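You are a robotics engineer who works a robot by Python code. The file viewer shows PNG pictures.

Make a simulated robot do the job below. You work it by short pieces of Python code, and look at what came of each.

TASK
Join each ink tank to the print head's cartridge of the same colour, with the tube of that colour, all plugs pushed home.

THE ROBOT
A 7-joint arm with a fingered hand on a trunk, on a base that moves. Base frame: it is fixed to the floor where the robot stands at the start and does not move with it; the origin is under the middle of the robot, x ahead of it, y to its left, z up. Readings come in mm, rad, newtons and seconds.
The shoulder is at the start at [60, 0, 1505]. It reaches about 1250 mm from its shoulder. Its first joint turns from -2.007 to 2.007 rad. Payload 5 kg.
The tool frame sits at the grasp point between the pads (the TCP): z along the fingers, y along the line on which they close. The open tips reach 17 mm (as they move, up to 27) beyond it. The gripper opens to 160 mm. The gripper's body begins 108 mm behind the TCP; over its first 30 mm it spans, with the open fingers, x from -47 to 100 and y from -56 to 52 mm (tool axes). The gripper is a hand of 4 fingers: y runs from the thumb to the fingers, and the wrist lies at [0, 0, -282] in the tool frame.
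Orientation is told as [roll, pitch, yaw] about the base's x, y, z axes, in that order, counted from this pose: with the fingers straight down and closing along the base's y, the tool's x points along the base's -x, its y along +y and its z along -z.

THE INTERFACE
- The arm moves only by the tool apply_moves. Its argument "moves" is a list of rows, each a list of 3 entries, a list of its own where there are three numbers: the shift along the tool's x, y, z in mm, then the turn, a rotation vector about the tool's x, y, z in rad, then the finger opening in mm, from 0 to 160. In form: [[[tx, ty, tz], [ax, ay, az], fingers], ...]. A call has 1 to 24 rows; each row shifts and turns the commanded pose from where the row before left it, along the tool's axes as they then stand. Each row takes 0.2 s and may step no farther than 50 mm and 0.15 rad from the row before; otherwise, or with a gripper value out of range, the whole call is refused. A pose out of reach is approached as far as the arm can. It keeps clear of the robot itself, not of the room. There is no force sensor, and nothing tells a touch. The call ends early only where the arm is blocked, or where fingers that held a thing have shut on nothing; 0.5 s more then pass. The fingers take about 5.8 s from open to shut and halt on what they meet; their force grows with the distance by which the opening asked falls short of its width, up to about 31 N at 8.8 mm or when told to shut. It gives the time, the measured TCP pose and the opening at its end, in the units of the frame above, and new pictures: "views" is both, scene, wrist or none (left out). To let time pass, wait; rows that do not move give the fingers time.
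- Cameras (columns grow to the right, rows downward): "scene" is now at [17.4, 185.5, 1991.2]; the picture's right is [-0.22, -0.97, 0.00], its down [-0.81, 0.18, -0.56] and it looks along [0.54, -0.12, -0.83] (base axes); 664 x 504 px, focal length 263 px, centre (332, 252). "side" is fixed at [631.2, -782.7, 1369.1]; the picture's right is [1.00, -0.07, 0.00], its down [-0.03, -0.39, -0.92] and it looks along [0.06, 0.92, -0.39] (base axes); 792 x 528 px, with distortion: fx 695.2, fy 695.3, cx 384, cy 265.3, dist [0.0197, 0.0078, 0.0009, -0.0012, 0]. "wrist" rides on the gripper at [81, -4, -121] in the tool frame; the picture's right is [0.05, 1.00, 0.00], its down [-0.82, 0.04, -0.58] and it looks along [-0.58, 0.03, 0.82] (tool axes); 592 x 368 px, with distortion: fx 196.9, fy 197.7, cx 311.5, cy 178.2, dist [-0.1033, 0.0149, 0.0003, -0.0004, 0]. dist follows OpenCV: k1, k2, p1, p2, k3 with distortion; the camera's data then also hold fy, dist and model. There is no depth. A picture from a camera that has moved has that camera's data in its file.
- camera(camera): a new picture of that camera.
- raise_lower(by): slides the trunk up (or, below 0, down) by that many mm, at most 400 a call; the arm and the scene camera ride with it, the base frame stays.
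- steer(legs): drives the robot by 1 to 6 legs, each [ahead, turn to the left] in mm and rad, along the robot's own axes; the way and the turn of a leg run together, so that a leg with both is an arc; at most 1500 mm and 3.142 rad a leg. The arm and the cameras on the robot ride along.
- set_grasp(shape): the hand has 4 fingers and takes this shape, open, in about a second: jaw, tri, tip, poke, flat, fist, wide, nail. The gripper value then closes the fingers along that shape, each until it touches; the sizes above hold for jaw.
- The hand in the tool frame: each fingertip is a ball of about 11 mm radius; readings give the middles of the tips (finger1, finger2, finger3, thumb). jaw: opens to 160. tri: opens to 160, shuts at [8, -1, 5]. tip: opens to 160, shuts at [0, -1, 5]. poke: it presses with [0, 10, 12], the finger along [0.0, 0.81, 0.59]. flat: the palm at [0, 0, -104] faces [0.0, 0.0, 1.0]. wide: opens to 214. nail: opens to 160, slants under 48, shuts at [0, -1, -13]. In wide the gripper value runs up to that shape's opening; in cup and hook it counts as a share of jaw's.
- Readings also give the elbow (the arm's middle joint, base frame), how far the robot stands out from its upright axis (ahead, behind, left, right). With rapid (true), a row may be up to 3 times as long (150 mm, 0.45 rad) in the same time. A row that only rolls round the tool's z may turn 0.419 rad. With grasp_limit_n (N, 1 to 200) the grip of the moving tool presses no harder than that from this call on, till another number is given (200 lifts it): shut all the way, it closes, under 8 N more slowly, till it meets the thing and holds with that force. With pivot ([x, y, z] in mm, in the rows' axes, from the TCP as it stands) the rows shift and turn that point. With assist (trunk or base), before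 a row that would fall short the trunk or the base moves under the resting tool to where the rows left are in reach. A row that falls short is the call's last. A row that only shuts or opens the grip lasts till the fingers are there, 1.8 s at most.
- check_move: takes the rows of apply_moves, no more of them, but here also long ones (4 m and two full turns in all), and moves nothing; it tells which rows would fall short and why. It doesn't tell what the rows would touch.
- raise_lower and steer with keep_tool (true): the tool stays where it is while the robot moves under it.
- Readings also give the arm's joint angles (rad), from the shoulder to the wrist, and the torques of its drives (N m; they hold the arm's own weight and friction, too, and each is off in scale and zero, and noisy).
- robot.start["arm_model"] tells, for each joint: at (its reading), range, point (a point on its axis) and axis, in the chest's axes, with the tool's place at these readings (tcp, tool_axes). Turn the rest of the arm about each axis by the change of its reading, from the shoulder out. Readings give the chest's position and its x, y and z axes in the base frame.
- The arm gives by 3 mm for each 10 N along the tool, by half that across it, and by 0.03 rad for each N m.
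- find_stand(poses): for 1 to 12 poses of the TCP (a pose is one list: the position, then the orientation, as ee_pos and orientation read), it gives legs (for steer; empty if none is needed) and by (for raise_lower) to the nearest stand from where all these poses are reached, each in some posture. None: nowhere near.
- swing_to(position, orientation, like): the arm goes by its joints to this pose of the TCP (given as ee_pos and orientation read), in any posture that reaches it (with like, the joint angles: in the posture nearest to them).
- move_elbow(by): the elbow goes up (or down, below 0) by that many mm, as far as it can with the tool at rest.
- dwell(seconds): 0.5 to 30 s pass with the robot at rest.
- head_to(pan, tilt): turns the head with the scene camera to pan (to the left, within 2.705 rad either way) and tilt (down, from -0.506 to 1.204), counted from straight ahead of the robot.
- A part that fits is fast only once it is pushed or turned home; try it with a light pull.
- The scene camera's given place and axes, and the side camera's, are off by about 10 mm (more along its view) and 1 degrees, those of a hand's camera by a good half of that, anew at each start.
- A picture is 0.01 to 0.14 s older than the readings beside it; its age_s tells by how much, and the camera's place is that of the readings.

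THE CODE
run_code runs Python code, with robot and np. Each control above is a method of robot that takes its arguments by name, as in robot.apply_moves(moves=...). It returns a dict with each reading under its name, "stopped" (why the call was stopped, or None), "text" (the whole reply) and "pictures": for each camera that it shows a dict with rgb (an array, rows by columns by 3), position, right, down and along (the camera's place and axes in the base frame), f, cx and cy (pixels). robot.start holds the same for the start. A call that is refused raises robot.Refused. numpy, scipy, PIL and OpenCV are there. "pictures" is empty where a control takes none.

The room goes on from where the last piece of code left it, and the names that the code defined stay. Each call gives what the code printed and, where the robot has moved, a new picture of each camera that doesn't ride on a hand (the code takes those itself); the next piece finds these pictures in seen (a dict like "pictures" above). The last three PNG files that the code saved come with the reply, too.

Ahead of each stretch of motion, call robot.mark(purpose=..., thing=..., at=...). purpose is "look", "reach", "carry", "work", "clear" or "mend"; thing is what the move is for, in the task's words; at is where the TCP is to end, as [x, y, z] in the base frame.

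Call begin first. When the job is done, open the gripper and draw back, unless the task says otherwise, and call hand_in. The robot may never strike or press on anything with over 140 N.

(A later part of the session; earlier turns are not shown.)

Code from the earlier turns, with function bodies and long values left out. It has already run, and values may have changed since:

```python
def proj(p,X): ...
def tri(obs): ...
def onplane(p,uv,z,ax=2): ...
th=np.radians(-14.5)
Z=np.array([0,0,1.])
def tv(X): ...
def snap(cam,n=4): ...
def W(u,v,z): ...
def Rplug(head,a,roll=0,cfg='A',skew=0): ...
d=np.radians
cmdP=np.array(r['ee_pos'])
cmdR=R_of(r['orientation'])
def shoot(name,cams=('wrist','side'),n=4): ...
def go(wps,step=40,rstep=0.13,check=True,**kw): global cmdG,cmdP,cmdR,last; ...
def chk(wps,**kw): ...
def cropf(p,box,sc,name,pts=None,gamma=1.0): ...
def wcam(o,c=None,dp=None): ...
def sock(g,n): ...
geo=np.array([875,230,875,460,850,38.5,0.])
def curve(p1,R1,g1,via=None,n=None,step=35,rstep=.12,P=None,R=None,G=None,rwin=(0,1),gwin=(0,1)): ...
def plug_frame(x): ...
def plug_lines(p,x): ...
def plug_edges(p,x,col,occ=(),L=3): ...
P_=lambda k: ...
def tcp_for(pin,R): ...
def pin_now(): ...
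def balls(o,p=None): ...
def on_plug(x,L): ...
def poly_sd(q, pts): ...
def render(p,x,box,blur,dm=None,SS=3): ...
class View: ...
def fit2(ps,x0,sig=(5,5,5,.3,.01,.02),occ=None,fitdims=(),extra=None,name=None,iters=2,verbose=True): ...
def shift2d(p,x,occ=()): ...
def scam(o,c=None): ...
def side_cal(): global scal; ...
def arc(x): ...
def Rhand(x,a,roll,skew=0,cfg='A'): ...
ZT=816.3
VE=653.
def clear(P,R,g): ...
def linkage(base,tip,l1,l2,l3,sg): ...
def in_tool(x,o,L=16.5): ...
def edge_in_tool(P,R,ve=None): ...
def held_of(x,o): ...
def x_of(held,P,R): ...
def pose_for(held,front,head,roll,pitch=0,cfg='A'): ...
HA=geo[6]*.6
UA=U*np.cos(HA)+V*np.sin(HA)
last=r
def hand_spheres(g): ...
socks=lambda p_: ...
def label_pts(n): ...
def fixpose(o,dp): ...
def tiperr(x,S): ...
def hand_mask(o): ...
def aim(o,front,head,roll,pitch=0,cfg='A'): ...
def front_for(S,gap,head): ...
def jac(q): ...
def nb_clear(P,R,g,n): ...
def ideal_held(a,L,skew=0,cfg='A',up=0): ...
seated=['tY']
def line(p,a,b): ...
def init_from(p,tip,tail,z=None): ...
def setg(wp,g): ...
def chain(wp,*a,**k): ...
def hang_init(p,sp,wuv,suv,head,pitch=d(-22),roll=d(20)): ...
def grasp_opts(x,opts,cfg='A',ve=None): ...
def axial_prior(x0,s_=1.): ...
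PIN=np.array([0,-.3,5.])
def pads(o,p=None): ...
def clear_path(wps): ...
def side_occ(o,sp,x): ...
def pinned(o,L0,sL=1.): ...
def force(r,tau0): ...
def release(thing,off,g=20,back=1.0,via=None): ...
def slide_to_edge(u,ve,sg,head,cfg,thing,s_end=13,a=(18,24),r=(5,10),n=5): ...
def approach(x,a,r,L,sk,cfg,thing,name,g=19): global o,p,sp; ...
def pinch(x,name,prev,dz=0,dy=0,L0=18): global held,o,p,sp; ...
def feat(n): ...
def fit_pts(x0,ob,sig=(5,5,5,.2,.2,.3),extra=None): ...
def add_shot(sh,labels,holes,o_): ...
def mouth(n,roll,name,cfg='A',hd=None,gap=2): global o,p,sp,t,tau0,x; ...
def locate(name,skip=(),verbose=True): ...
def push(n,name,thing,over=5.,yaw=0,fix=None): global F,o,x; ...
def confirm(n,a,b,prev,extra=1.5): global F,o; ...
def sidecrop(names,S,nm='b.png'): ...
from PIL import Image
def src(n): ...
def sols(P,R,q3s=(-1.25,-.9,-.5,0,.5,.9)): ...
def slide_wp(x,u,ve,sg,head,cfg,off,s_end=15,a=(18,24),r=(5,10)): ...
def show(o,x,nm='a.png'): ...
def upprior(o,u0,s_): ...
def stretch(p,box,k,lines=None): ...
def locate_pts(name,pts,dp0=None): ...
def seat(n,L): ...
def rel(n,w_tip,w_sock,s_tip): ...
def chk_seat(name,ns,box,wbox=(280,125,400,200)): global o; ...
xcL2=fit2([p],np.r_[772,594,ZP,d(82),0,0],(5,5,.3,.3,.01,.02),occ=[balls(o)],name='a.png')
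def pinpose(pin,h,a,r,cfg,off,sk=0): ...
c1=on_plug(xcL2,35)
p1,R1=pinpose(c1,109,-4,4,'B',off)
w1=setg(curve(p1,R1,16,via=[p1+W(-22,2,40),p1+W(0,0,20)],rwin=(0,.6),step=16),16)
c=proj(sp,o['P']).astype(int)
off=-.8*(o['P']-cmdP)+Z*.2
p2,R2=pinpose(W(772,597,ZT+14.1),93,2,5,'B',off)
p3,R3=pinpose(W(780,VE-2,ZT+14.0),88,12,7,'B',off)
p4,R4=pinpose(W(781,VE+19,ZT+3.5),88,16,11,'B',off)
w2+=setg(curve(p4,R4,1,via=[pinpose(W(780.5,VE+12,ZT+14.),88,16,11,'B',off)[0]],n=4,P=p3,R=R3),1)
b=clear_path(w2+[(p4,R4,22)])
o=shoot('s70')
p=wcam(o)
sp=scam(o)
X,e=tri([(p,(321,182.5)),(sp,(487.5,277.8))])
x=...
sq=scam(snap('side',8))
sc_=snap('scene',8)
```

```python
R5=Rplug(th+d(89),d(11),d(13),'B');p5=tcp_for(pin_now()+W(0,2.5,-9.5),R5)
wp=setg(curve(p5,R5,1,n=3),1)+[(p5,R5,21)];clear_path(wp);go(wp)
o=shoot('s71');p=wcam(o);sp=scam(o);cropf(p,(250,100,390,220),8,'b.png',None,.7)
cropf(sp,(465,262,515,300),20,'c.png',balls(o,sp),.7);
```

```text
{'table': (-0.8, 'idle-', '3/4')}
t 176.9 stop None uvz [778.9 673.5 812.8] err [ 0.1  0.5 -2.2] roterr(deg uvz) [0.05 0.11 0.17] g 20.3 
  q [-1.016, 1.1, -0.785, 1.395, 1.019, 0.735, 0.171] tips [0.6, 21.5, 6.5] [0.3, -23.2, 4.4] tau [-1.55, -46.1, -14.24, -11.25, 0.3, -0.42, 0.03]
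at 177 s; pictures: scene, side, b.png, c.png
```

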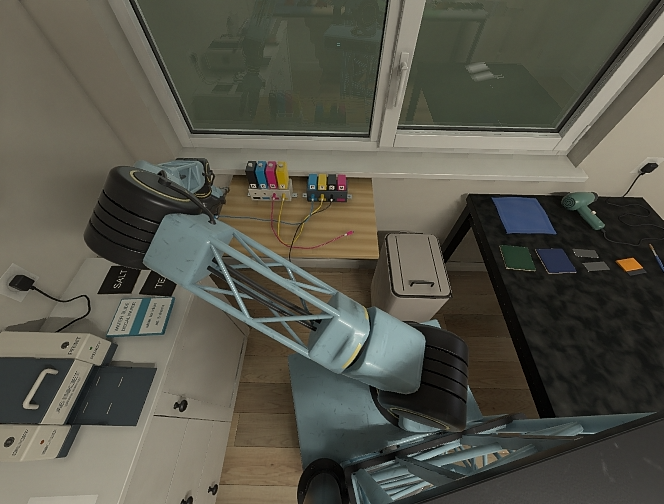

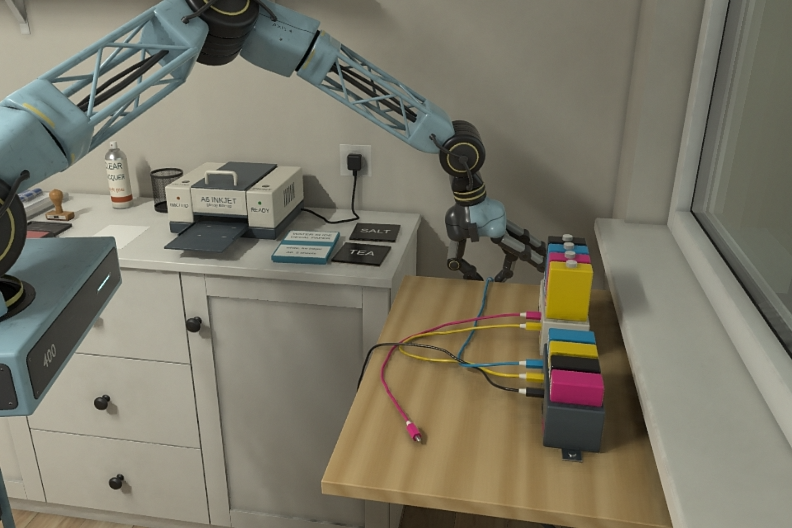

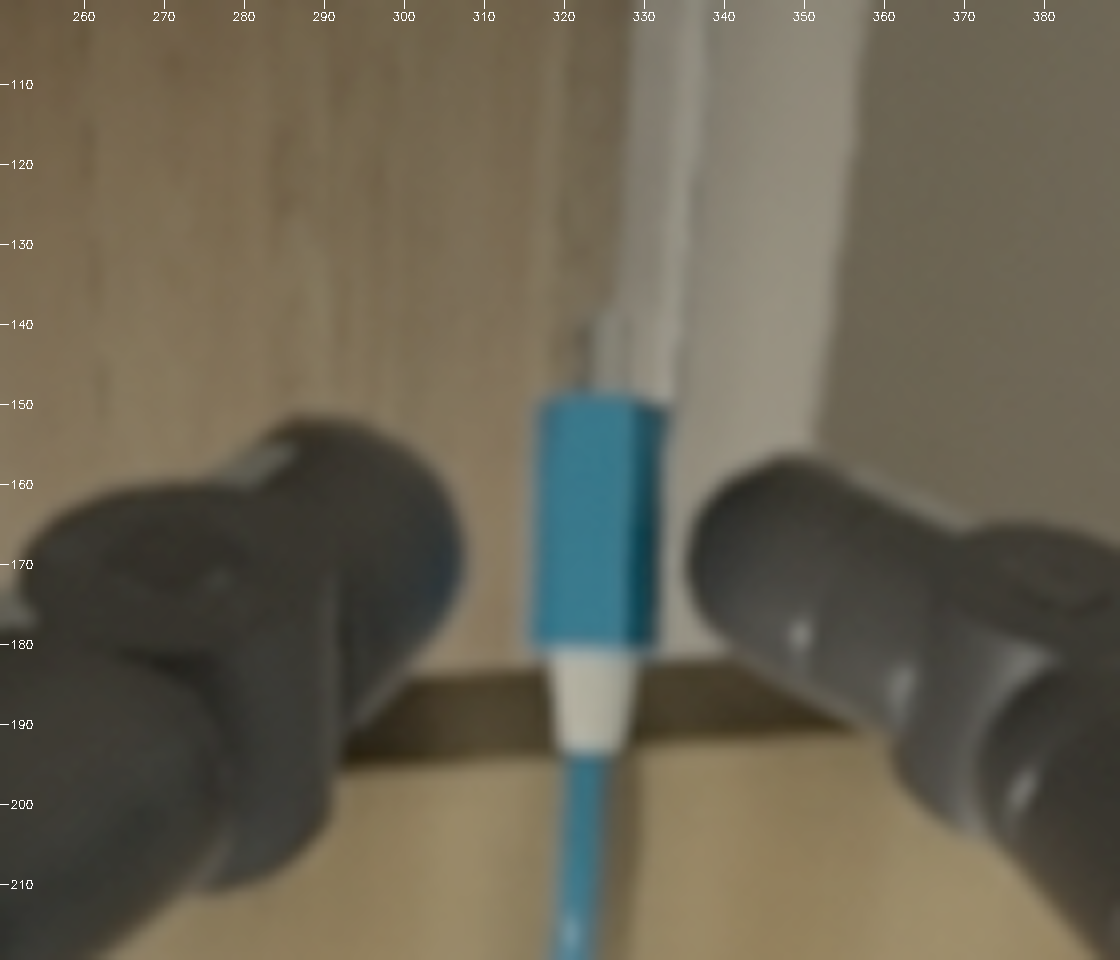

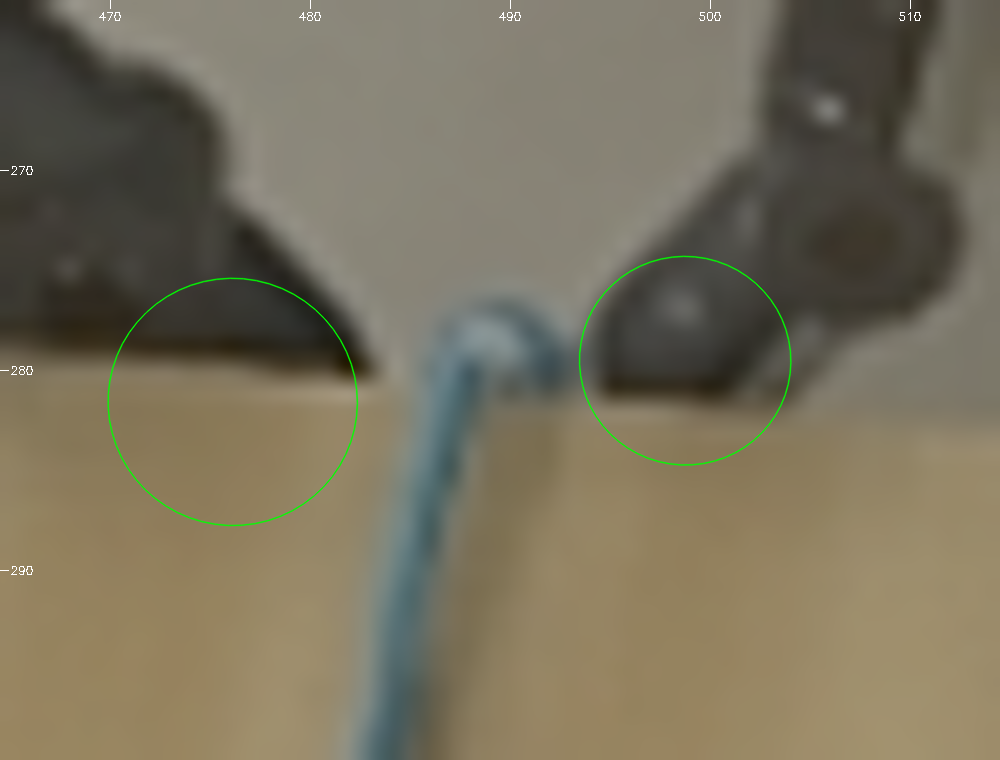

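```python
o=shoot('s71');p=wcam(o);sp=scam(o)
X,e=tri([(p,(323,193)),(sp,(488.7,279.6))]);print('tail',tv(X),e,'pin',tv(o['P']+o['R']@PIN),'edge',[tv(onplane(p,uv,ZT)) for uv in [(295,195.8),(352,191)]])
x=fit_pts(np.r_[783,686,803,d(87),d(-26),d(15)],[(p,'tip',(325.3,139.3)),(p,'tail',(323.1,191.6)),(p,'front',(324.9,150.3)),(p,'rear',(323.7,180)),(sp,'tail',(488.5,279.5)),(sp,'rear',(488.9,279.7)),(sp,'front',(490,280.4))],sig=(9,9,9,.3,.3,.3));in_tool(x,o);print(tv(on_plug(x,23.7)),tv(on_plug(x,31.9)))
xw=fit2([p],x,(.7,.7,.7,.05,.1,.6),occ=[balls(o)],name='a.png');in_tool(xw,o);print('rear',tv(on_plug(xw,23.7)))
cropf(sp,(465,262,515,300),20,'c.png',balls(o,sp)+plug_lines(sp,x),.7)
grasp_opts(x,[(38,13,15,1),(43,8,17.5,2),(43,8,17.5,4),(43,6,17.5,4),(45,6,17.5,4),(43,6,17.5,6),(43,4,17.5,4),(41,6,17.5,5)],'B',656.5)
S=sock(geo,'tC')
for a_,L_,sk_ in [(43,17,0),(43,17,2),(43,17,4),(45,17,4),(43,17,6),(41,17,5),(43,18,6),(43,18,8)]:
    h_=ideal_held(d(a_),L_,d(sk_),'B')
    for ro in (20,):
        P_1,R_1=pose_for(h_,S,HA,d(ro),0,'B');print(a_,L_,sk_,ro,{k:v for k,v in clear(P_1,R_1,0).items() if v[0]<10},{k:v for k,v in clear(P_1,R_1,19).items() if v[0]<10},nb_clear(P_1,R_1,0,'tM'),nb_clear(P_1,R_1,19,'tM'))
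```

```text
tail [780.945 658.683 816.635] [1.0480716026482773, 1.048071602648284] pin [779.702 674.416 807.949] edge [array([758.208, 658.087, 816.3  ]), array([804.187, 658.079, 816.3  ])]
uvz [783.89 688.   801.64] hpr [ 82.5 -27.6  15. ] res [ 0.  -0.4  0.3 -0.2  0.1 -0.1  0.1  0.7 -0.7  0.  -0.6  0.1 -0.1  0.4]
L 15.3  axis offset: y 2.5 up 0.3  tilt 39.4 skew 0.1
[781.134 667.185 812.634] [780.18  659.983 816.437]
uvz [784.28 687.78 802.16] hpr [ 80.7 -27.4  14.2] [] sd [0.15 0.19 0.35] [0.5 1.1 1.4] rms 6.07
L 15.0  axis offset: y 2.6 up 0.6  tilt 39.6 skew -1.4
rear [780.871 667.026 813.084]
38 13 15 1 edge x [17.0, 16.9, 16.9, 16.7, 16.6] idle h [30.1, 18.8, 7.0] {'table': (7.6, 'thumb2')}
43 8 17.5 2 edge x [16.6, 16.0, 15.4, 12.8, 11.9] idle h [20.0, 9.6, -1.1] {'table': (4.8, 'fing2')}
43 8 17.5 4 edge x [17.8, 16.9, 16.1, 12.3, 11.0] idle h [21.7, 11.2, 0.3] {'table': (4.1, 'fing2')}
43 6 17.5 4 edge x [18.9, 17.8, 16.7, 11.8, 10.2] idle h [18.0, 7.8, -2.7] {'table': (3.3, 'fing2')}
45 6 17.5 4 edge x [18.2, 17.2, 16.2, 11.6, 10.0] idle h [16.8, 6.7, -3.7] {'table': (3.0, 'fing2')}
43 6 17.5 6 edge x [20.1, 18.8, 17.4, 11.4, 9.4] idle h [19.8, 9.4, -1.3] {'table': (2.6, 'fing2')}
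43 4 17.5 4 edge x [20.0, 18.7, 17.3, 11.4, 9.4] idle h [14.3, 4.4, -5.6] {'table': (2.4, 'fing2')}
41 6 17.5 5 edge x [20.1, 18.9, 17.6, 11.9, 10.0] idle h [20.1, 9.7, -1.0] {'table': (3.2, 'fing2')}
43 17 0 20 {'tankholder': (4.3, 'thumb2'), 'tanks': (-10.5, 'idle+')} {'tankholder': (4.3, 'thumb2'), 'tanks': (6.9, 'idle+')} (4.9, 'fing2') (2.0, 'fing2')
43 17 2 20 {'tankholder': (3.8, 'thumb2'), 'tanks': (-7.2, 'idle+')} {'tankholder': (3.5, 'thumb2')} (5.0, 'fing2') (2.0, 'fing2')
43 17 4 20 {'tankholder': (3.2, 'thumb2'), 'tanks': (-3.8, 'idle+')} {'tankholder': (2.8, 'thumb2')} (5.1, 'fing2') (2.1, 'fing2')
45 17 4 20 {'tankholder': (3.2, 'thumb2'), 'tanks': (-3.1, 'idle+')} {'tankholder': (2.8, 'thumb2')} (5.0, 'fing2') (2.0, 'fing2')
43 17 6 20 {'tankholder': (2.6, 'thumb2'), 'tanks': (-0.4, 'idle+')} {'tankholder': (2.0, 'thumb2')} (5.3, 'fing2') (2.2, 'fing2')
41 17 5 20 {'tankholder': (2.9, 'thumb2'), 'tanks': (-2.8, 'idle+')} {'tankholder': (2.4, 'thumb2')} (5.3, 'fing2') (2.2, 'fing2')
43 18 6 20 {'tankholder': (3.6, 'thumb2'), 'tanks': (0.6, 'idle+')} {'tankholder': (3.0, 'thumb2')} (5.3, 'fing2') (2.2, 'fing2')
43 18 8 20 {'tankholder': (3.0, 'thumb2'), 'tanks': (4.0, 'idle+')} {'tankholder': (2.2, 'thumb2')} (5.5, 'fing2') (2.3, 'fing2')
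at 177 s; pictures: a.png, c.png
```

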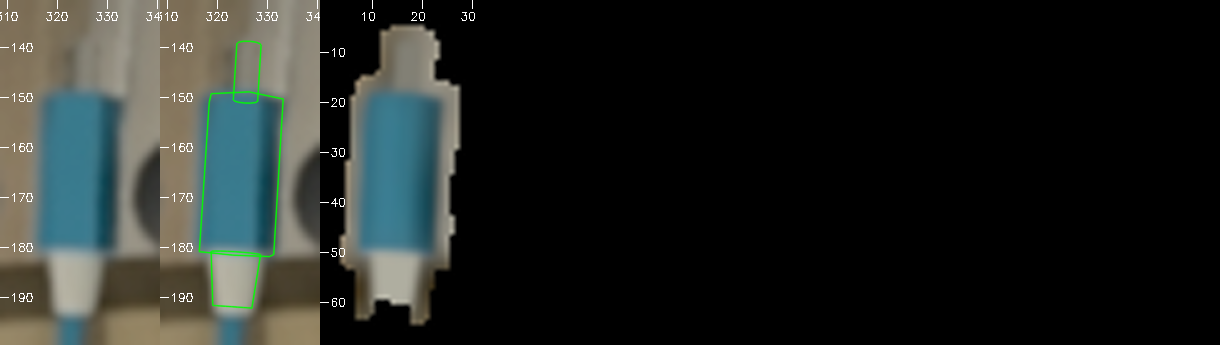

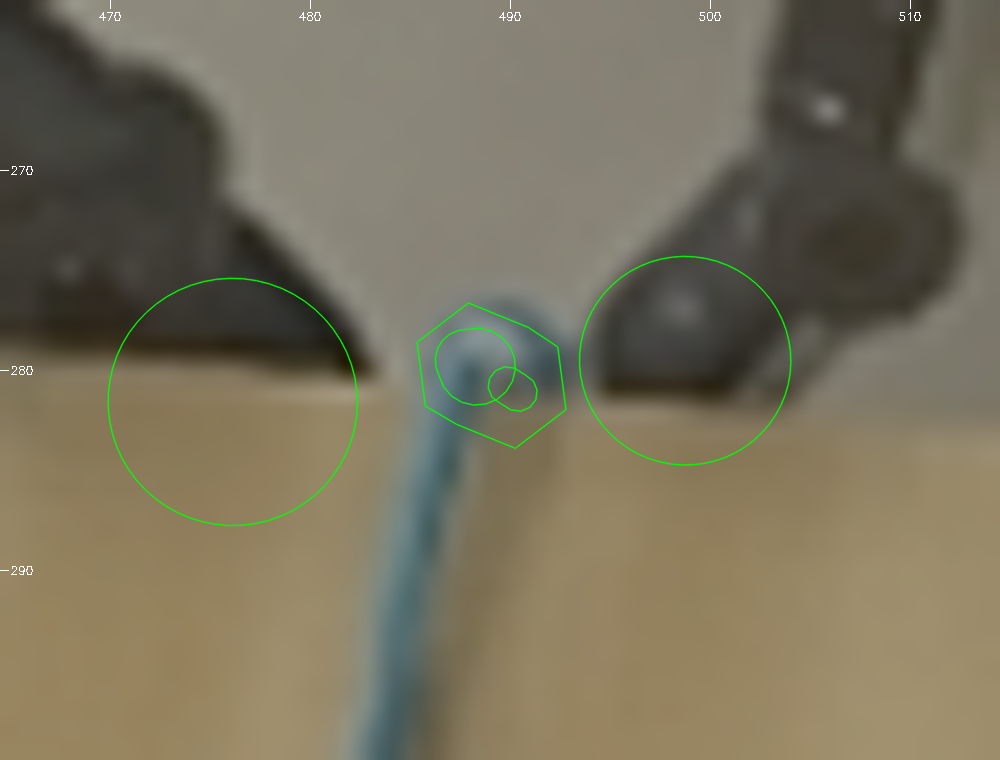

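```python
x71=(x+xw)/2;x71[3]=d(82)
grasp_opts(x71,[(45,12,17.8,6),(44,12,17.8,6),(44,11,17.8,6),(44,13,17.8,6)],'B',657.5)
Rg=Rhand(x71,d(44.5),d(12),d(6),'B');upv=plug_frame(np.r_[x71[:5],0])[1][:,2]
tgt=tcp_for(on_plug(x71,17.8)-upv*.7,Rg)-(o['P']-cmdP);Rg=Rg@o['R'].T@cmdR
print(tv(tgt-cmdP))
robot.mark(purpose='reach',thing='cyan tube, left plug',at=[float(v) for v in tgt]);tau1=np.array(last['joint torques']);go(setg(curve(tgt,Rg,21,n=3),21));force(last,tau1)
o=shoot('s72');p=wcam(o);sp=scam(o);in_tool(x71,o)
cropf(p,(250,120,390,220),8,'b.png',[proj(p,o['P']+o['R']@PIN)]+plug_lines(p,x71),.7)
cropf(sp,(465,262,515,300),20,'c.png',balls(o,sp),.7);
```

```text
45 12 17.8 6 edge x [15.1, 14.5, 13.9, 11.2, 10.3] idle h [30.0, 18.7, 6.9] {'table': (4.3, 'fing2')}
44 12 17.8 6 edge x [15.5, 14.8, 14.2, 11.3, 10.3] idle h [30.6, 19.2, 7.3] {'table': (4.4, 'fing2')}
44 11 17.8 6 edge x [16.1, 15.3, 14.5, 11.0, 9.9] idle h [28.7, 17.5, 5.9] {'table': (4.0, 'fing2')}
44 13 17.8 6 edge x [14.9, 14.4, 13.9, 11.5, 10.7] idle h [32.4, 20.8, 8.8] {'table': (4.7, 'fing2')}
[ 1.946 -2.914  1.417]
t 178.0 stop None uvz [781.4 671.2 815.8] err [ 0.7  1.2 -0.6] roterr(deg uvz) [-0.32 -0.34  0.06] g 20.4 
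  q [-1.0, 1.051, -0.728, 1.484, 1.131, 0.609, 0.136] tips [0.6, 21.5, 6.5] [0.3, -23.2, 4.4] tau [-1.41, -45.03, -13.54, -11.14, 0.36, -0.44, 0.02]
force on world uvz [ 0.6  0.8 -1.8]
L 17.9  axis offset: y -0.7 up -0.9  tilt 44.1 skew 6.3
at 178 s; pictures: scene, side, b.png, c.png
```

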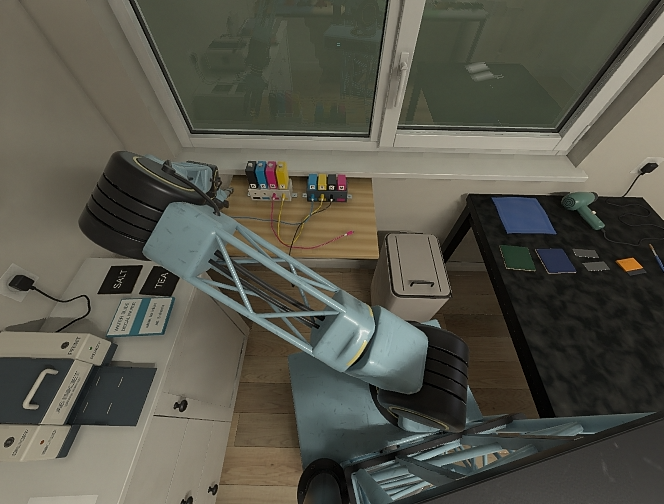

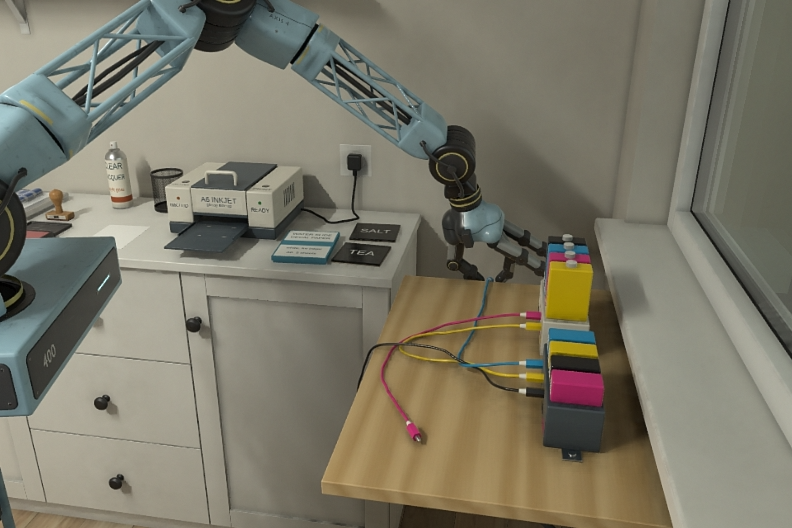

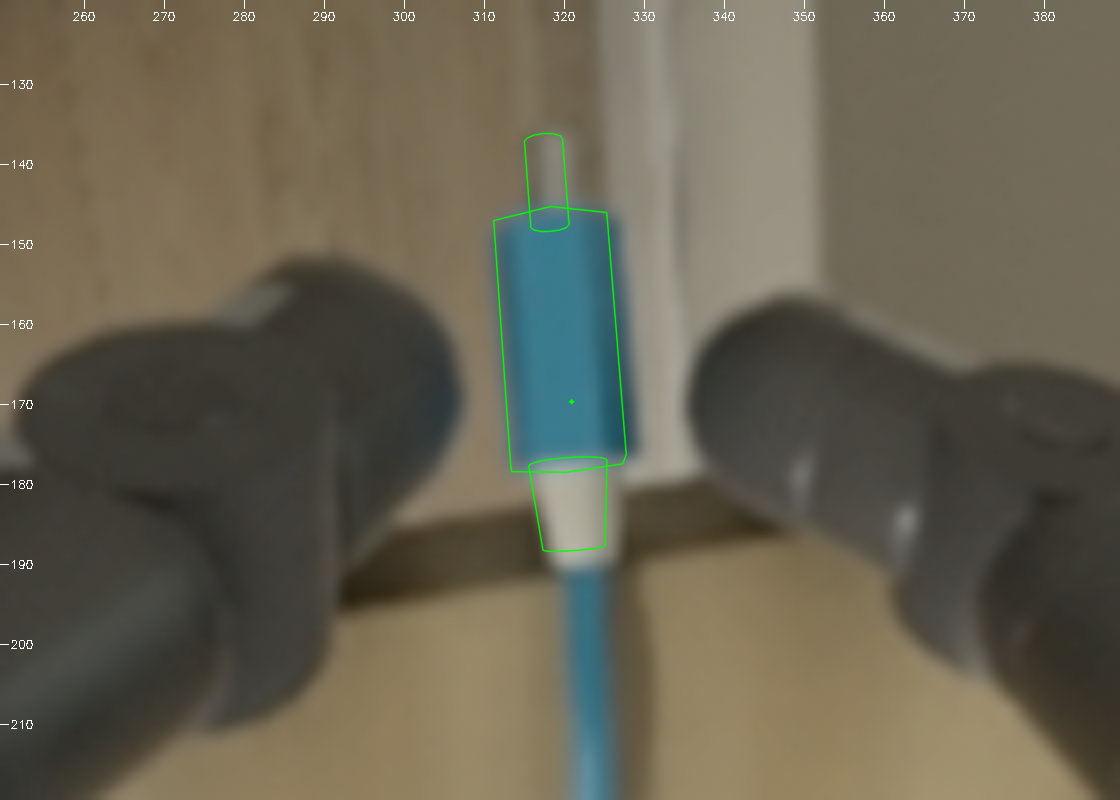

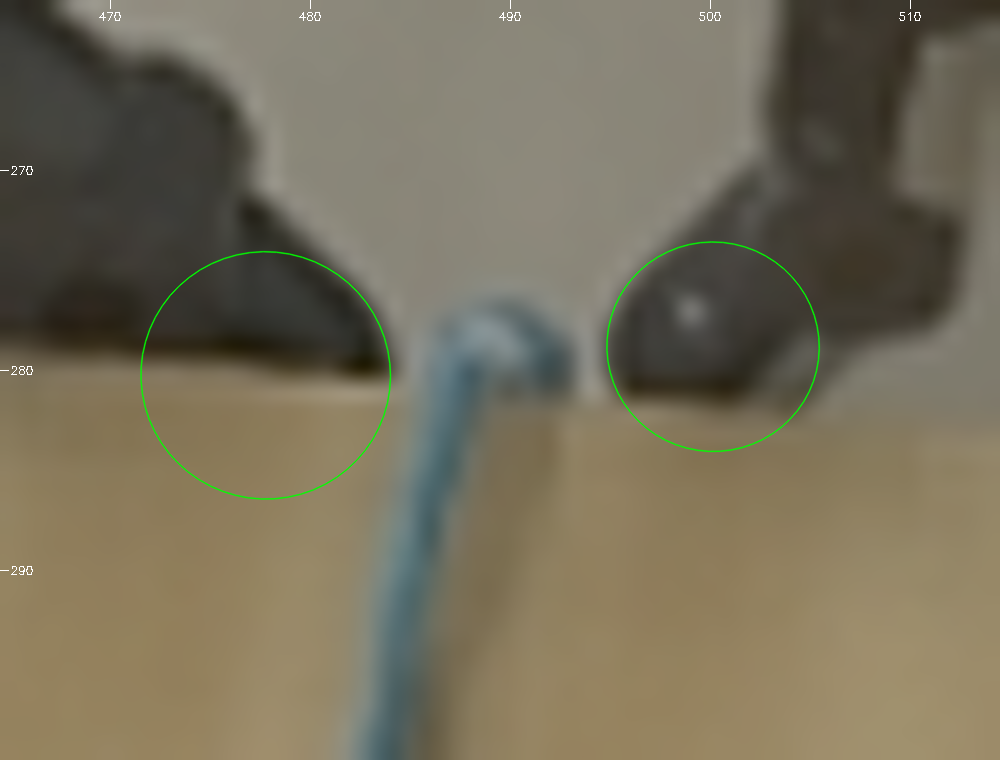

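```python
t_=cmdP+W(0,0,-1.1)
go([(t_,None,18),(t_,None,0)])
o=shoot('s73');p=wcam(o);sp=scam(o);print(last['fingertips'])
cropf(p,(250,120,390,220),8,'b.png',[proj(p,o['P']+o['R']@PIN)],.7)
cropf(sp,(465,262,515,300),20,'c.png',balls(o,sp),.7);
```

```text
t 179.6 stop None uvz [781.7 671.4 814.8] err [ 0.9  1.3 -0.5] roterr(deg uvz) [-0.32 -0.34  0.06] g 9.3 
  q [-0.998, 1.052, -0.728, 1.48, 1.131, 0.609, 0.136] tips [0.0, 13.4, 5.2] [-0.3, -14.9, 2.8] tau [-1.28, -45.01, -13.93, -11.41, 0.31, -0.56, 0.06]
[[30.6, 110.8, -4.1], [0.0, 13.4, 5.2], [-30.0, 108.4, -1.5], [-0.3, -14.9, 2.8]]
at 180 s; pictures: scene, side, b.png, c.png
```

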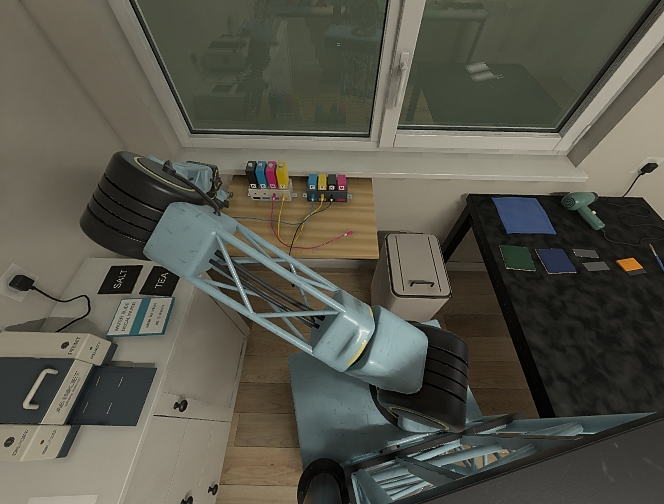

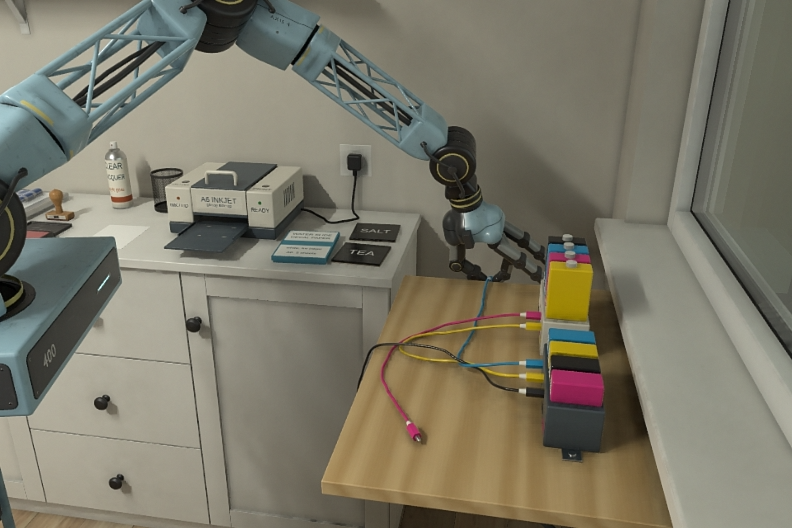

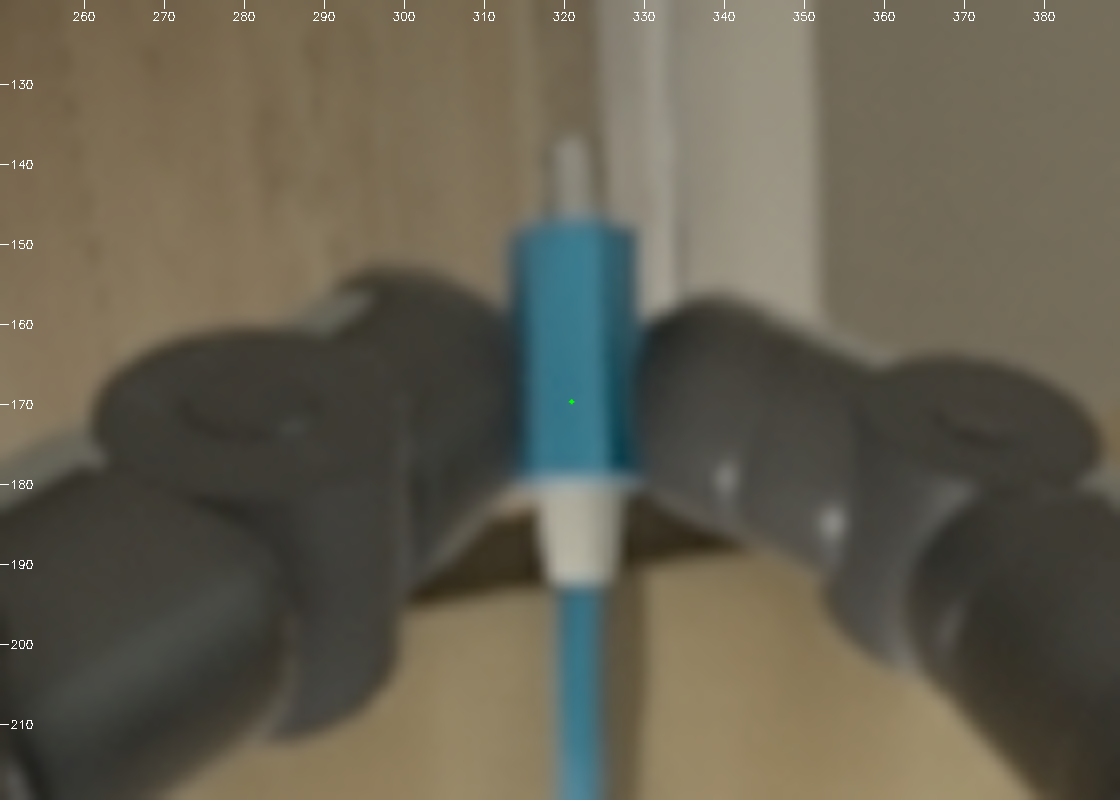

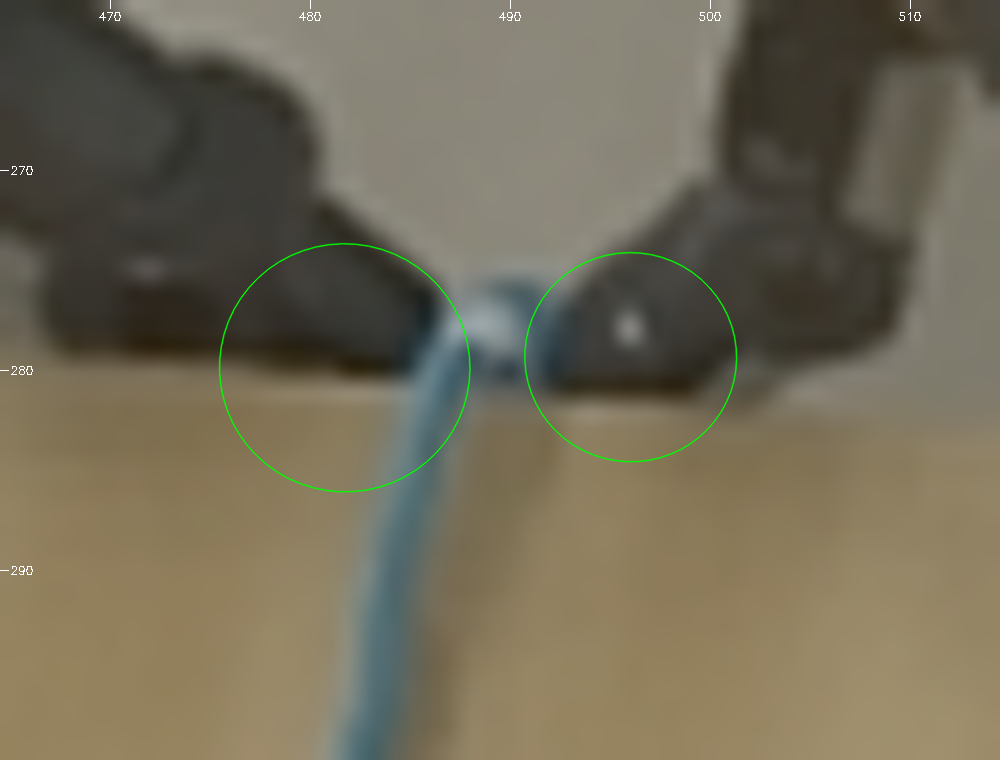

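```python
x0=x71.copy();x0[4]=d(-30)
x=fit_pts(x0,[(p,'tip',(321.0,137.3)),(p,'tail',(322.2,190.9)),(p,'front',(321.2,148.8)),(p,'rear',(322,178.5))],sig=(5,5,5,.1,.02,.3),extra=upprior(o,1.3,.3));in_tool(x,o);x[5]=d(-12);held=held_of(x,o)
S=sock(geo,'tC')
for ro in (17,20,23):
  for hd in (0,-2,-3):
    P_1,R_1=pose_for(held,S,HA+d(hd),d(ro),0,'B');print(ro,hd,{k:v for k,v in clear(P_1,R_1,0).items() if v[0]<15},nb_clear(P_1,R_1,0,'tM'),nb_clear(P_1,R_1,18,'tM'),nb_clear(P_1,R_1,0,'tY'))
P1,R1=pose_for(held,S-UA*21,HA,d(21),0,'B');P1=P1-W(1.6,.8,-.8)
wp=setg(curve(P1,R1,0,via=[cmdP+W(-2,3,70),W(740,610,915),W(745,495,915)],rwin=(.08,.8),step=28),0)
clear_path(wp);chk(wp)
for w_ in wp: print(tv(w_[0]).round(0),tv(w_[0]+w_[1]@np.array([-30,95,5])).round(0),tv(w_[0]+w_[1]@np.array([30,95,5])).round(0))
```

```text
uvz [785.9  687.49 803.76] hpr [ 78.4 -28.2  14.6] res [-0.1  0.8  0.1 -1.2  0.   0.1 -0.   0.4]
L 16.3  axis offset: y 0.5 up 1.5  tilt 45.5 skew 3.3
17 0 {'tankholder': (2.7, 'thumb2'), 'tanks': (-4.8, 'idle+')} (2.7, 'fing2') (0.0, 'fing2') (2.6, 'idle-')
17 -2 {'tankholder': (2.1, 'thumb2'), 'tanks': (-1.8, 'idle+')} (3.4, 'fing2') (0.6, 'fing2') (1.7, 'idle-')
17 -3 {'tankholder': (1.8, 'thumb2'), 'tanks': (-0.3, 'idle+')} (3.8, 'fing2') (0.9, 'fing2') (1.0, 'idle-')
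20 0 {'tankholder': (2.7, 'thumb2'), 'tanks': (-4.8, 'idle+')} (3.9, 'fing2') (1.3, 'fing2') (5.9, 'idle-')
20 -2 {'tankholder': (2.1, 'thumb2'), 'tanks': (-1.9, 'idle+')} (4.6, 'fing2') (1.9, 'fing2') (4.8, 'idle-')
20 -3 {'tankholder': (1.8, 'thumb2'), 'tanks': (-0.5, 'idle+')} (5.0, 'fing2') (2.2, 'fing2') (4.4, 'idle-')
23 0 {'tankholder': (2.7, 'thumb2'), 'tanks': (-4.8, 'idle+')} (5.1, 'fing2') (2.4, 'fing2') (9.2, 'idle-')
23 -2 {'tankholder': (2.1, 'thumb2'), 'tanks': (-2.0, 'idle+')} (5.7, 'fing2') (3.0, 'fing2') (8.4, 'idle-')
23 -3 {'tankholder': (1.9, 'thumb2'), 'tanks': (-0.6, 'idle+')} (6.1, 'fing2') (3.4, 'fing2') (8.1, 'idle-')
{'tankholder': (25.3, 'thumb2', '54/54'), 'tanks': (17.8, 'idle+', '54/54'), 'table': (5.2, 'idle-', '1/54'), 'tY': (8.2, 'idle-', '54/54'), 'tM': (7.9, 'fing2', '54/54')}
21 rows
every row is in reach
fingertips at the last pose, as now bent (base frame): [[912.0, 162.0, 921.0], [925.0, 244.0, 859.0], [870.0, 161.0, 878.0], [932.0, 269.0, 850.0]]
[780. 670. 823.] [871. 630. 832.] [875. 687. 850.]
[779. 669. 832.] [870. 629. 841.] [874. 686. 859.]
[778. 667. 842.] [867. 623. 852.] [873. 680. 870.]
[776. 663. 851.] [861. 612. 863.] [870. 668. 882.]
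[773. 658. 861.] [853. 599. 875.] [867. 654. 895.]
[770. 650. 870.] [843. 584. 886.] [862. 637. 907.]
[767. 641. 878.] [833. 568. 895.] [855. 618. 919.]
[764. 629. 886.] [821. 549. 903.] [848. 597. 929.]
[761. 615. 892.] [809. 530. 910.] [840. 574. 937.]
[760. 601. 896.] [798. 510. 915.] [831. 550. 944.]
[759. 585. 899.] [787. 491. 917.] [823. 526. 949.]
[760. 568. 900.] [777. 472. 918.] [816. 503. 951.]
[763. 552. 900.] [768. 454. 916.] [809. 480. 952.]
[767. 537. 898.] [762. 438. 913.] [804. 460. 950.]
[773. 523. 895.] [758. 425. 907.] [800. 442. 946.]
[781. 511. 890.] [757. 414. 900.] [799. 427. 941.]
[790. 500. 884.] [766. 404. 895.] [808. 417. 936.]
[800. 492. 878.] [776. 396. 888.] [818. 409. 929.]
[810. 487. 871.] [787. 390. 881.] [829. 403. 922.]
[821. 483. 864.] [797. 386. 874.] [839. 399. 915.]
[830. 481. 858.] [807. 384. 868.] [849. 397. 909.]
at 180 s; pictures: scene, side
```

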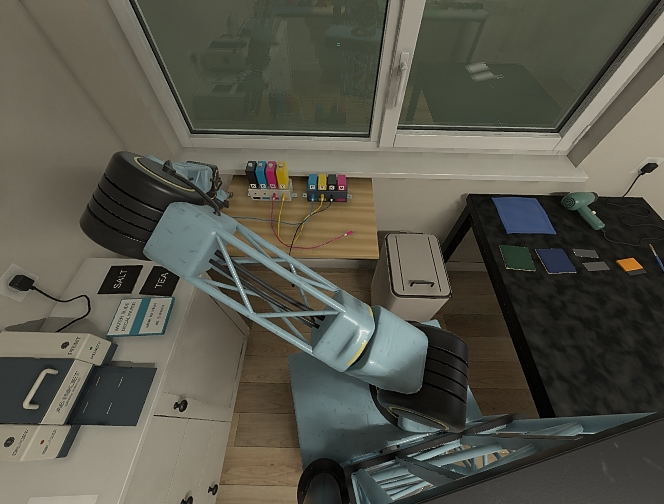

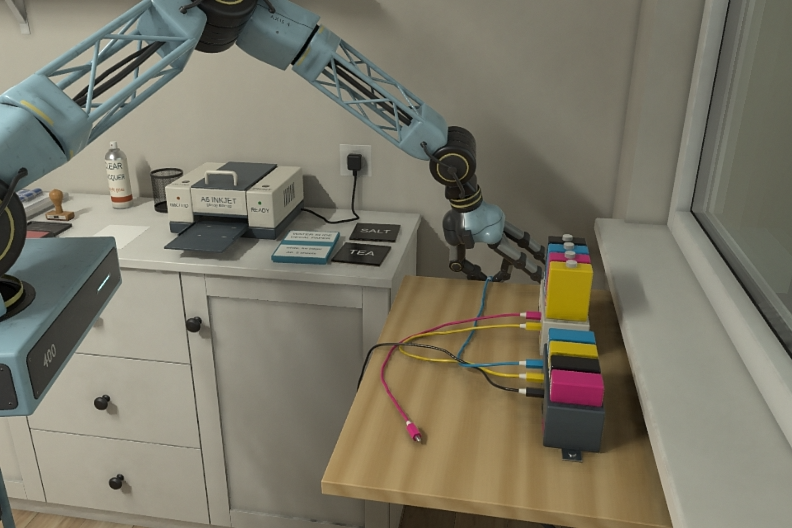

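```python
P1,R1=pose_for(held,S-UA*21,HA-d(1),d(23),0,'B');P1=P1-W(1.6,.8,-.8)
wp=setg(curve(P1,R1,0,via=[cmdP+W(-2,3,70),W(740,610,915),W(745,495,915)],rwin=(.08,.8),step=28),0);clear_path(wp)
robot.mark(purpose='carry',thing='cyan tube, left plug to the cyan tank',at=[float(v) for v in P1+UA*10])
go(wp)
shoot('s74');o=locate('s74',skip=seated);p=wcam(o);sp=scam(o)
x=x_of(held,o['P'],o['R']);tiperr(x,S)
Image.fromarray(stretch(p,(260,100,400,200),8,socks(p)+plug_lines(p,x))).save('b.png')
c=proj(sp,on_plug(x,0)).astype(int);bx=(c[0]-45,c[1]-20,c[0]+25,c[1]+15)
Image.fromarray(np.vstack([stretch(sp,bx,16),stretch(sp,bx,16,plug_lines(sp,x)+socks(sp))])).save('a.png')
```

```text
{'tankholder': (25.0, 'thumb2', '54/54'), 'tanks': (19.2, 'idle+', '54/54'), 'table': (5.2, 'idle-', '1/54'), 'tY': (10.2, 'idle-', '54/54'), 'tM': (9.0, 'fing2', '54/54')}
t 184.3 stop None uvz [830.4 480.8 858.4] err [ 0.3 -0.2  0.7] roterr(deg uvz) [-0.54 -0.06  0.12] g 9.3 
  q [-1.401, 1.569, -1.424, 1.684, 1.042, 0.646, 1.751] tips [0.0, 13.4, 5.2] [-0.3, -14.9, 2.8] tau [-1.45, -39.15, -22.44, 0.17, -0.62, -1.23, -0.04]
located ['tC', 'tK', 'LtK'] dp [ 0.53  0.14 -0.58] [-0.15 -0.06  0.01] rms 0.13
tip-socket [-12.92  -0.88   1.05] front-socket [-21.82  -0.7    1.03] head,pitch [-1.2  0.1]
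at 184 s; pictures: scene, side, b.png, a.png
```

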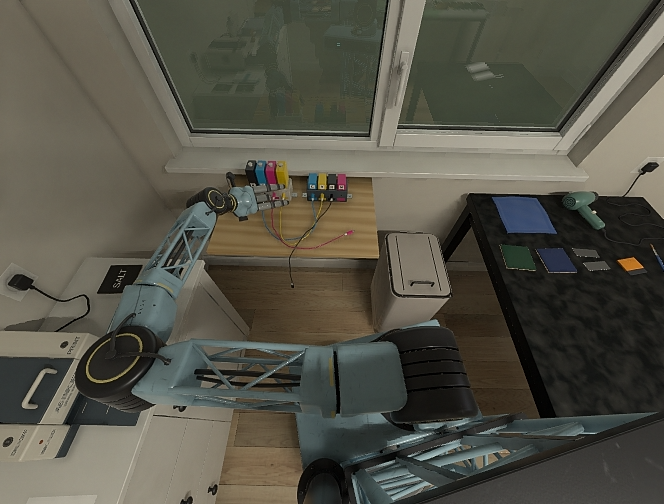

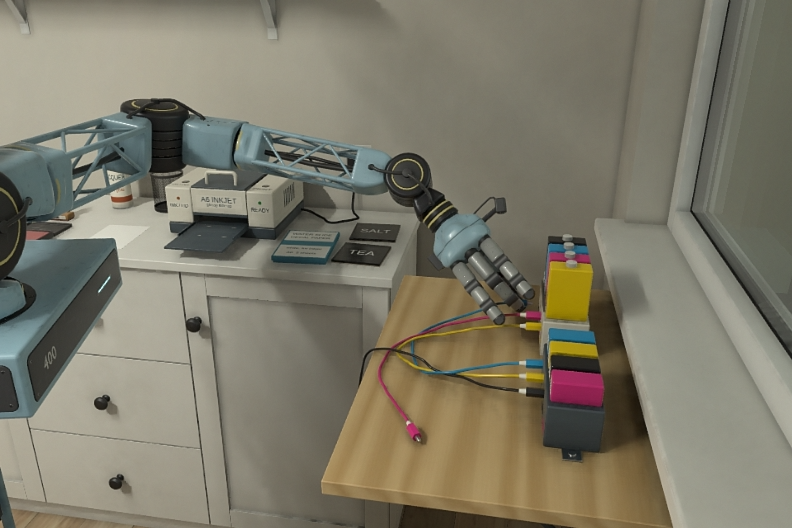

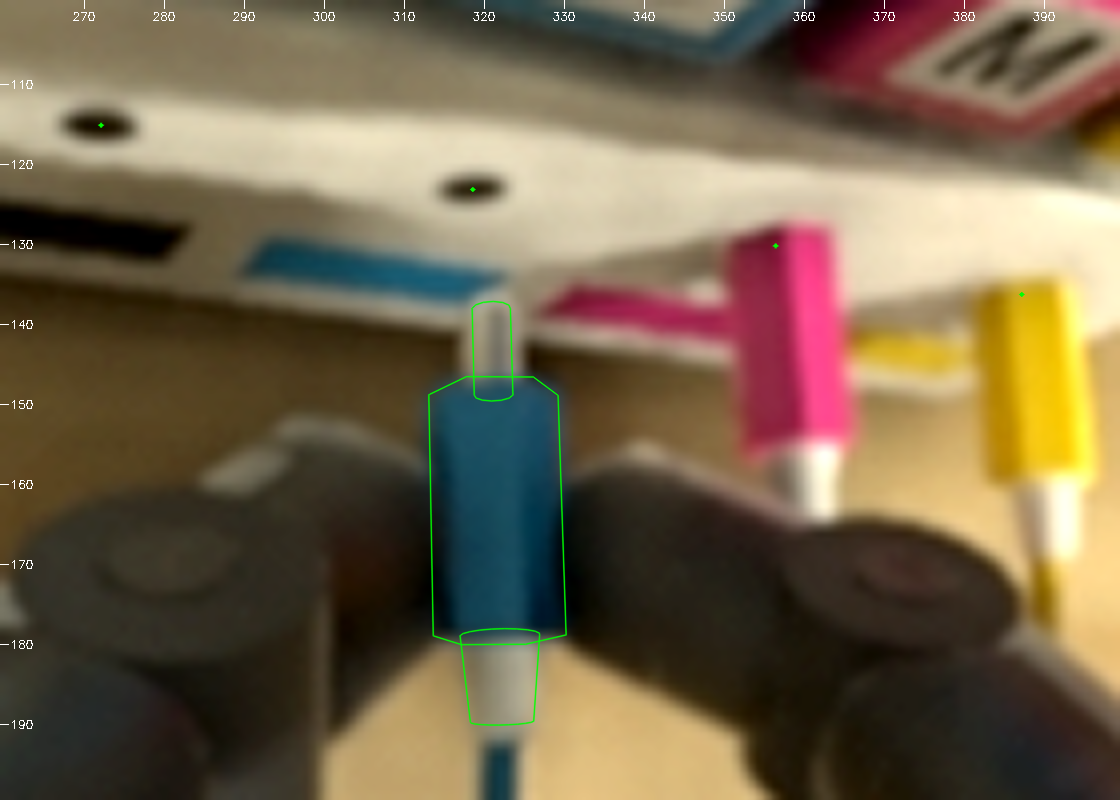

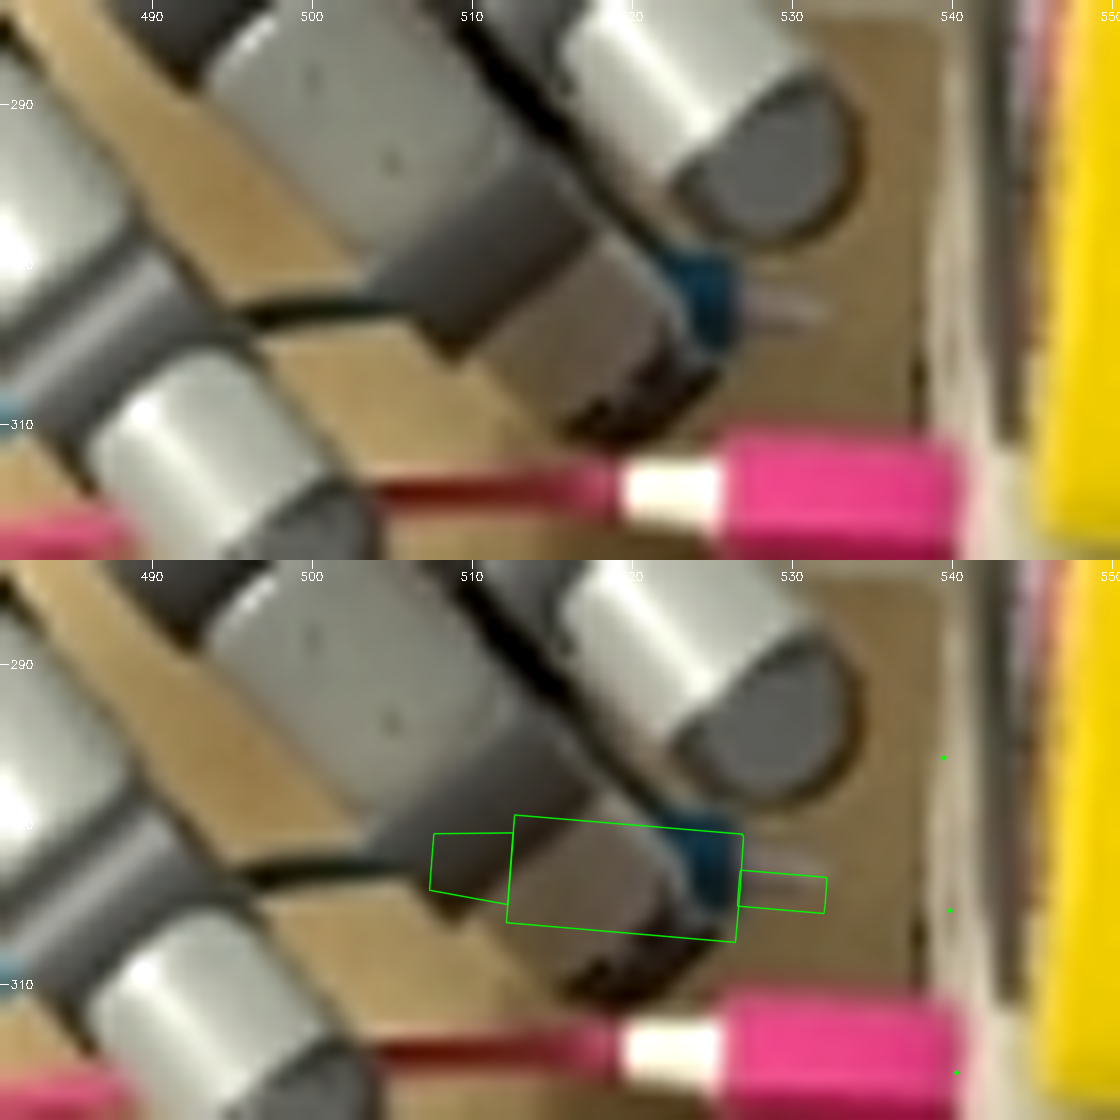

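```python
sq=scam(snap('side',12));g_=sq['rgb'].astype(float)
def cen(a,y0): a=a-np.percentile(a,20);a=np.clip(a,0,None);return y0+(a*np.arange(len(a))).sum()/a.sum()
print([round(cen(g_[299:308,i,2]/g_[299:308,i,0],299),2) for i in range(524,533)]);print([round(cen(g_[299:307,i,1]/g_[299:307,i,0],299),2) for i in range(496,506)])
x=fit_pts(x_of(held,o['P'],o['R']),[(p,'tip',(321.0,137.3)),(p,'tail',(322.2,190.5)),(p,'front',(321.2,148.8)),(p,'rear',(322,178.5)),(sp,'tail',(507.3,302.0)),(sp,'front',(526.5,302.5)),(sp,'tip',(532,302.9))]);in_tool(x,o);tiperr(x,S)
xf=fit2([p,sp],x,(.7,.7,.7,.03,.03,.3),occ=[pads(o),side_occ(o,sp,x)],name='b.png');in_tool(xf,o);tiperr(xf,S)
h_=held_of(x,o)
for ro in (23,26):
  for hd in (0,-2,-3):
    P_1,R_1=pose_for(h_,S,HA+d(hd),d(ro),0,'B');print(ro,hd,{k:v for k,v in clear(P_1,R_1,0).items() if v[0]<15},nb_clear(P_1,R_1,0,'tM'),nb_clear(P_1,R_1,18,'tM'),nb_clear(P_1,R_1,0,'tY'))
print(last['fingertips'],tv(o['P']+o['R']@o['tips'][0]))
```

```text
[np.float64(301.6), np.float64(302.07), np.float64(302.1), np.float64(302.18), np.float64(302.41), np.float64(302.45), np.float64(302.59), np.float64(302.38), np.float64(302.19)]
[np.float64(304.4), np.float64(304.15), np.float64(303.55), np.float64(303.19), np.float64(303.01), np.float64(302.74), np.float64(302.47), np.float64(301.98), np.float64(301.51), np.float64(301.18)]
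uvz [850.33 480.41 858.14] hpr [ -0.    2.5 -21.7] res [-0.   0.   0.  -0.4  0.  -0.3 -0.   0.7  0.  -0.1  0.   0.2 -0.  -0. ]
L 16.0  axis offset: y 0.4 up 3.0  tilt 42.9 skew 3.4
tip-socket [-13.31   0.33   3.4 ] front-socket [-22.2    0.33   3.  ] head,pitch [-0.   2.5]
uvz [850.01 479.65 858.42] hpr [  3.    3.8 -48.3] [] sd [0.16 0.23 0.3 ] [0.7 1.2 3.2] rms 4.93
L 15.8  axis offset: y 1.8 up 2.2  tilt 40.5 skew 5.6
tip-socket [-13.65   0.03   3.87] front-socket [-22.52  -0.43   3.27] head,pitch [3.  3.8]
23 0 {'tankholder': (2.4, 'thumb2'), 'tanks': (-5.9, 'idle+')} (4.0, 'fing2') (1.2, 'fing2') (9.1, 'idle-')
23 -2 {'tankholder': (1.9, 'thumb2'), 'tanks': (-3.1, 'idle+')} (4.6, 'fing2') (1.8, 'fing2') (8.3, 'idle-')
23 -3 {'tankholder': (1.6, 'thumb2'), 'tanks': (-1.6, 'idle+')} (5.0, 'fing2') (2.2, 'fing2') (8.0, 'idle-')
26 0 {'tankholder': (2.4, 'thumb2'), 'tanks': (-5.9, 'idle+')} (5.0, 'fing2') (2.3, 'fing2') (12.7, 'idle-')
26 -2 {'tankholder': (1.9, 'thumb2'), 'tanks': (-3.2, 'idle+')} (5.7, 'fing2') (2.9, 'fing2') (12.1, 'idle-')
26 -3 {'tankholder': (1.6, 'thumb2'), 'tanks': (-1.8, 'idle+')} (6.0, 'fing2') (3.2, 'fing2') (11.9, 'idle-')
[[29.5, 95.0, 3.9], [0.0, 13.4, 5.2], [-30.7, 95.6, 4.4], [-0.3, -14.9, 2.8]] [847.031 399.891 913.286]
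at 184 s; pictures: b.png
```

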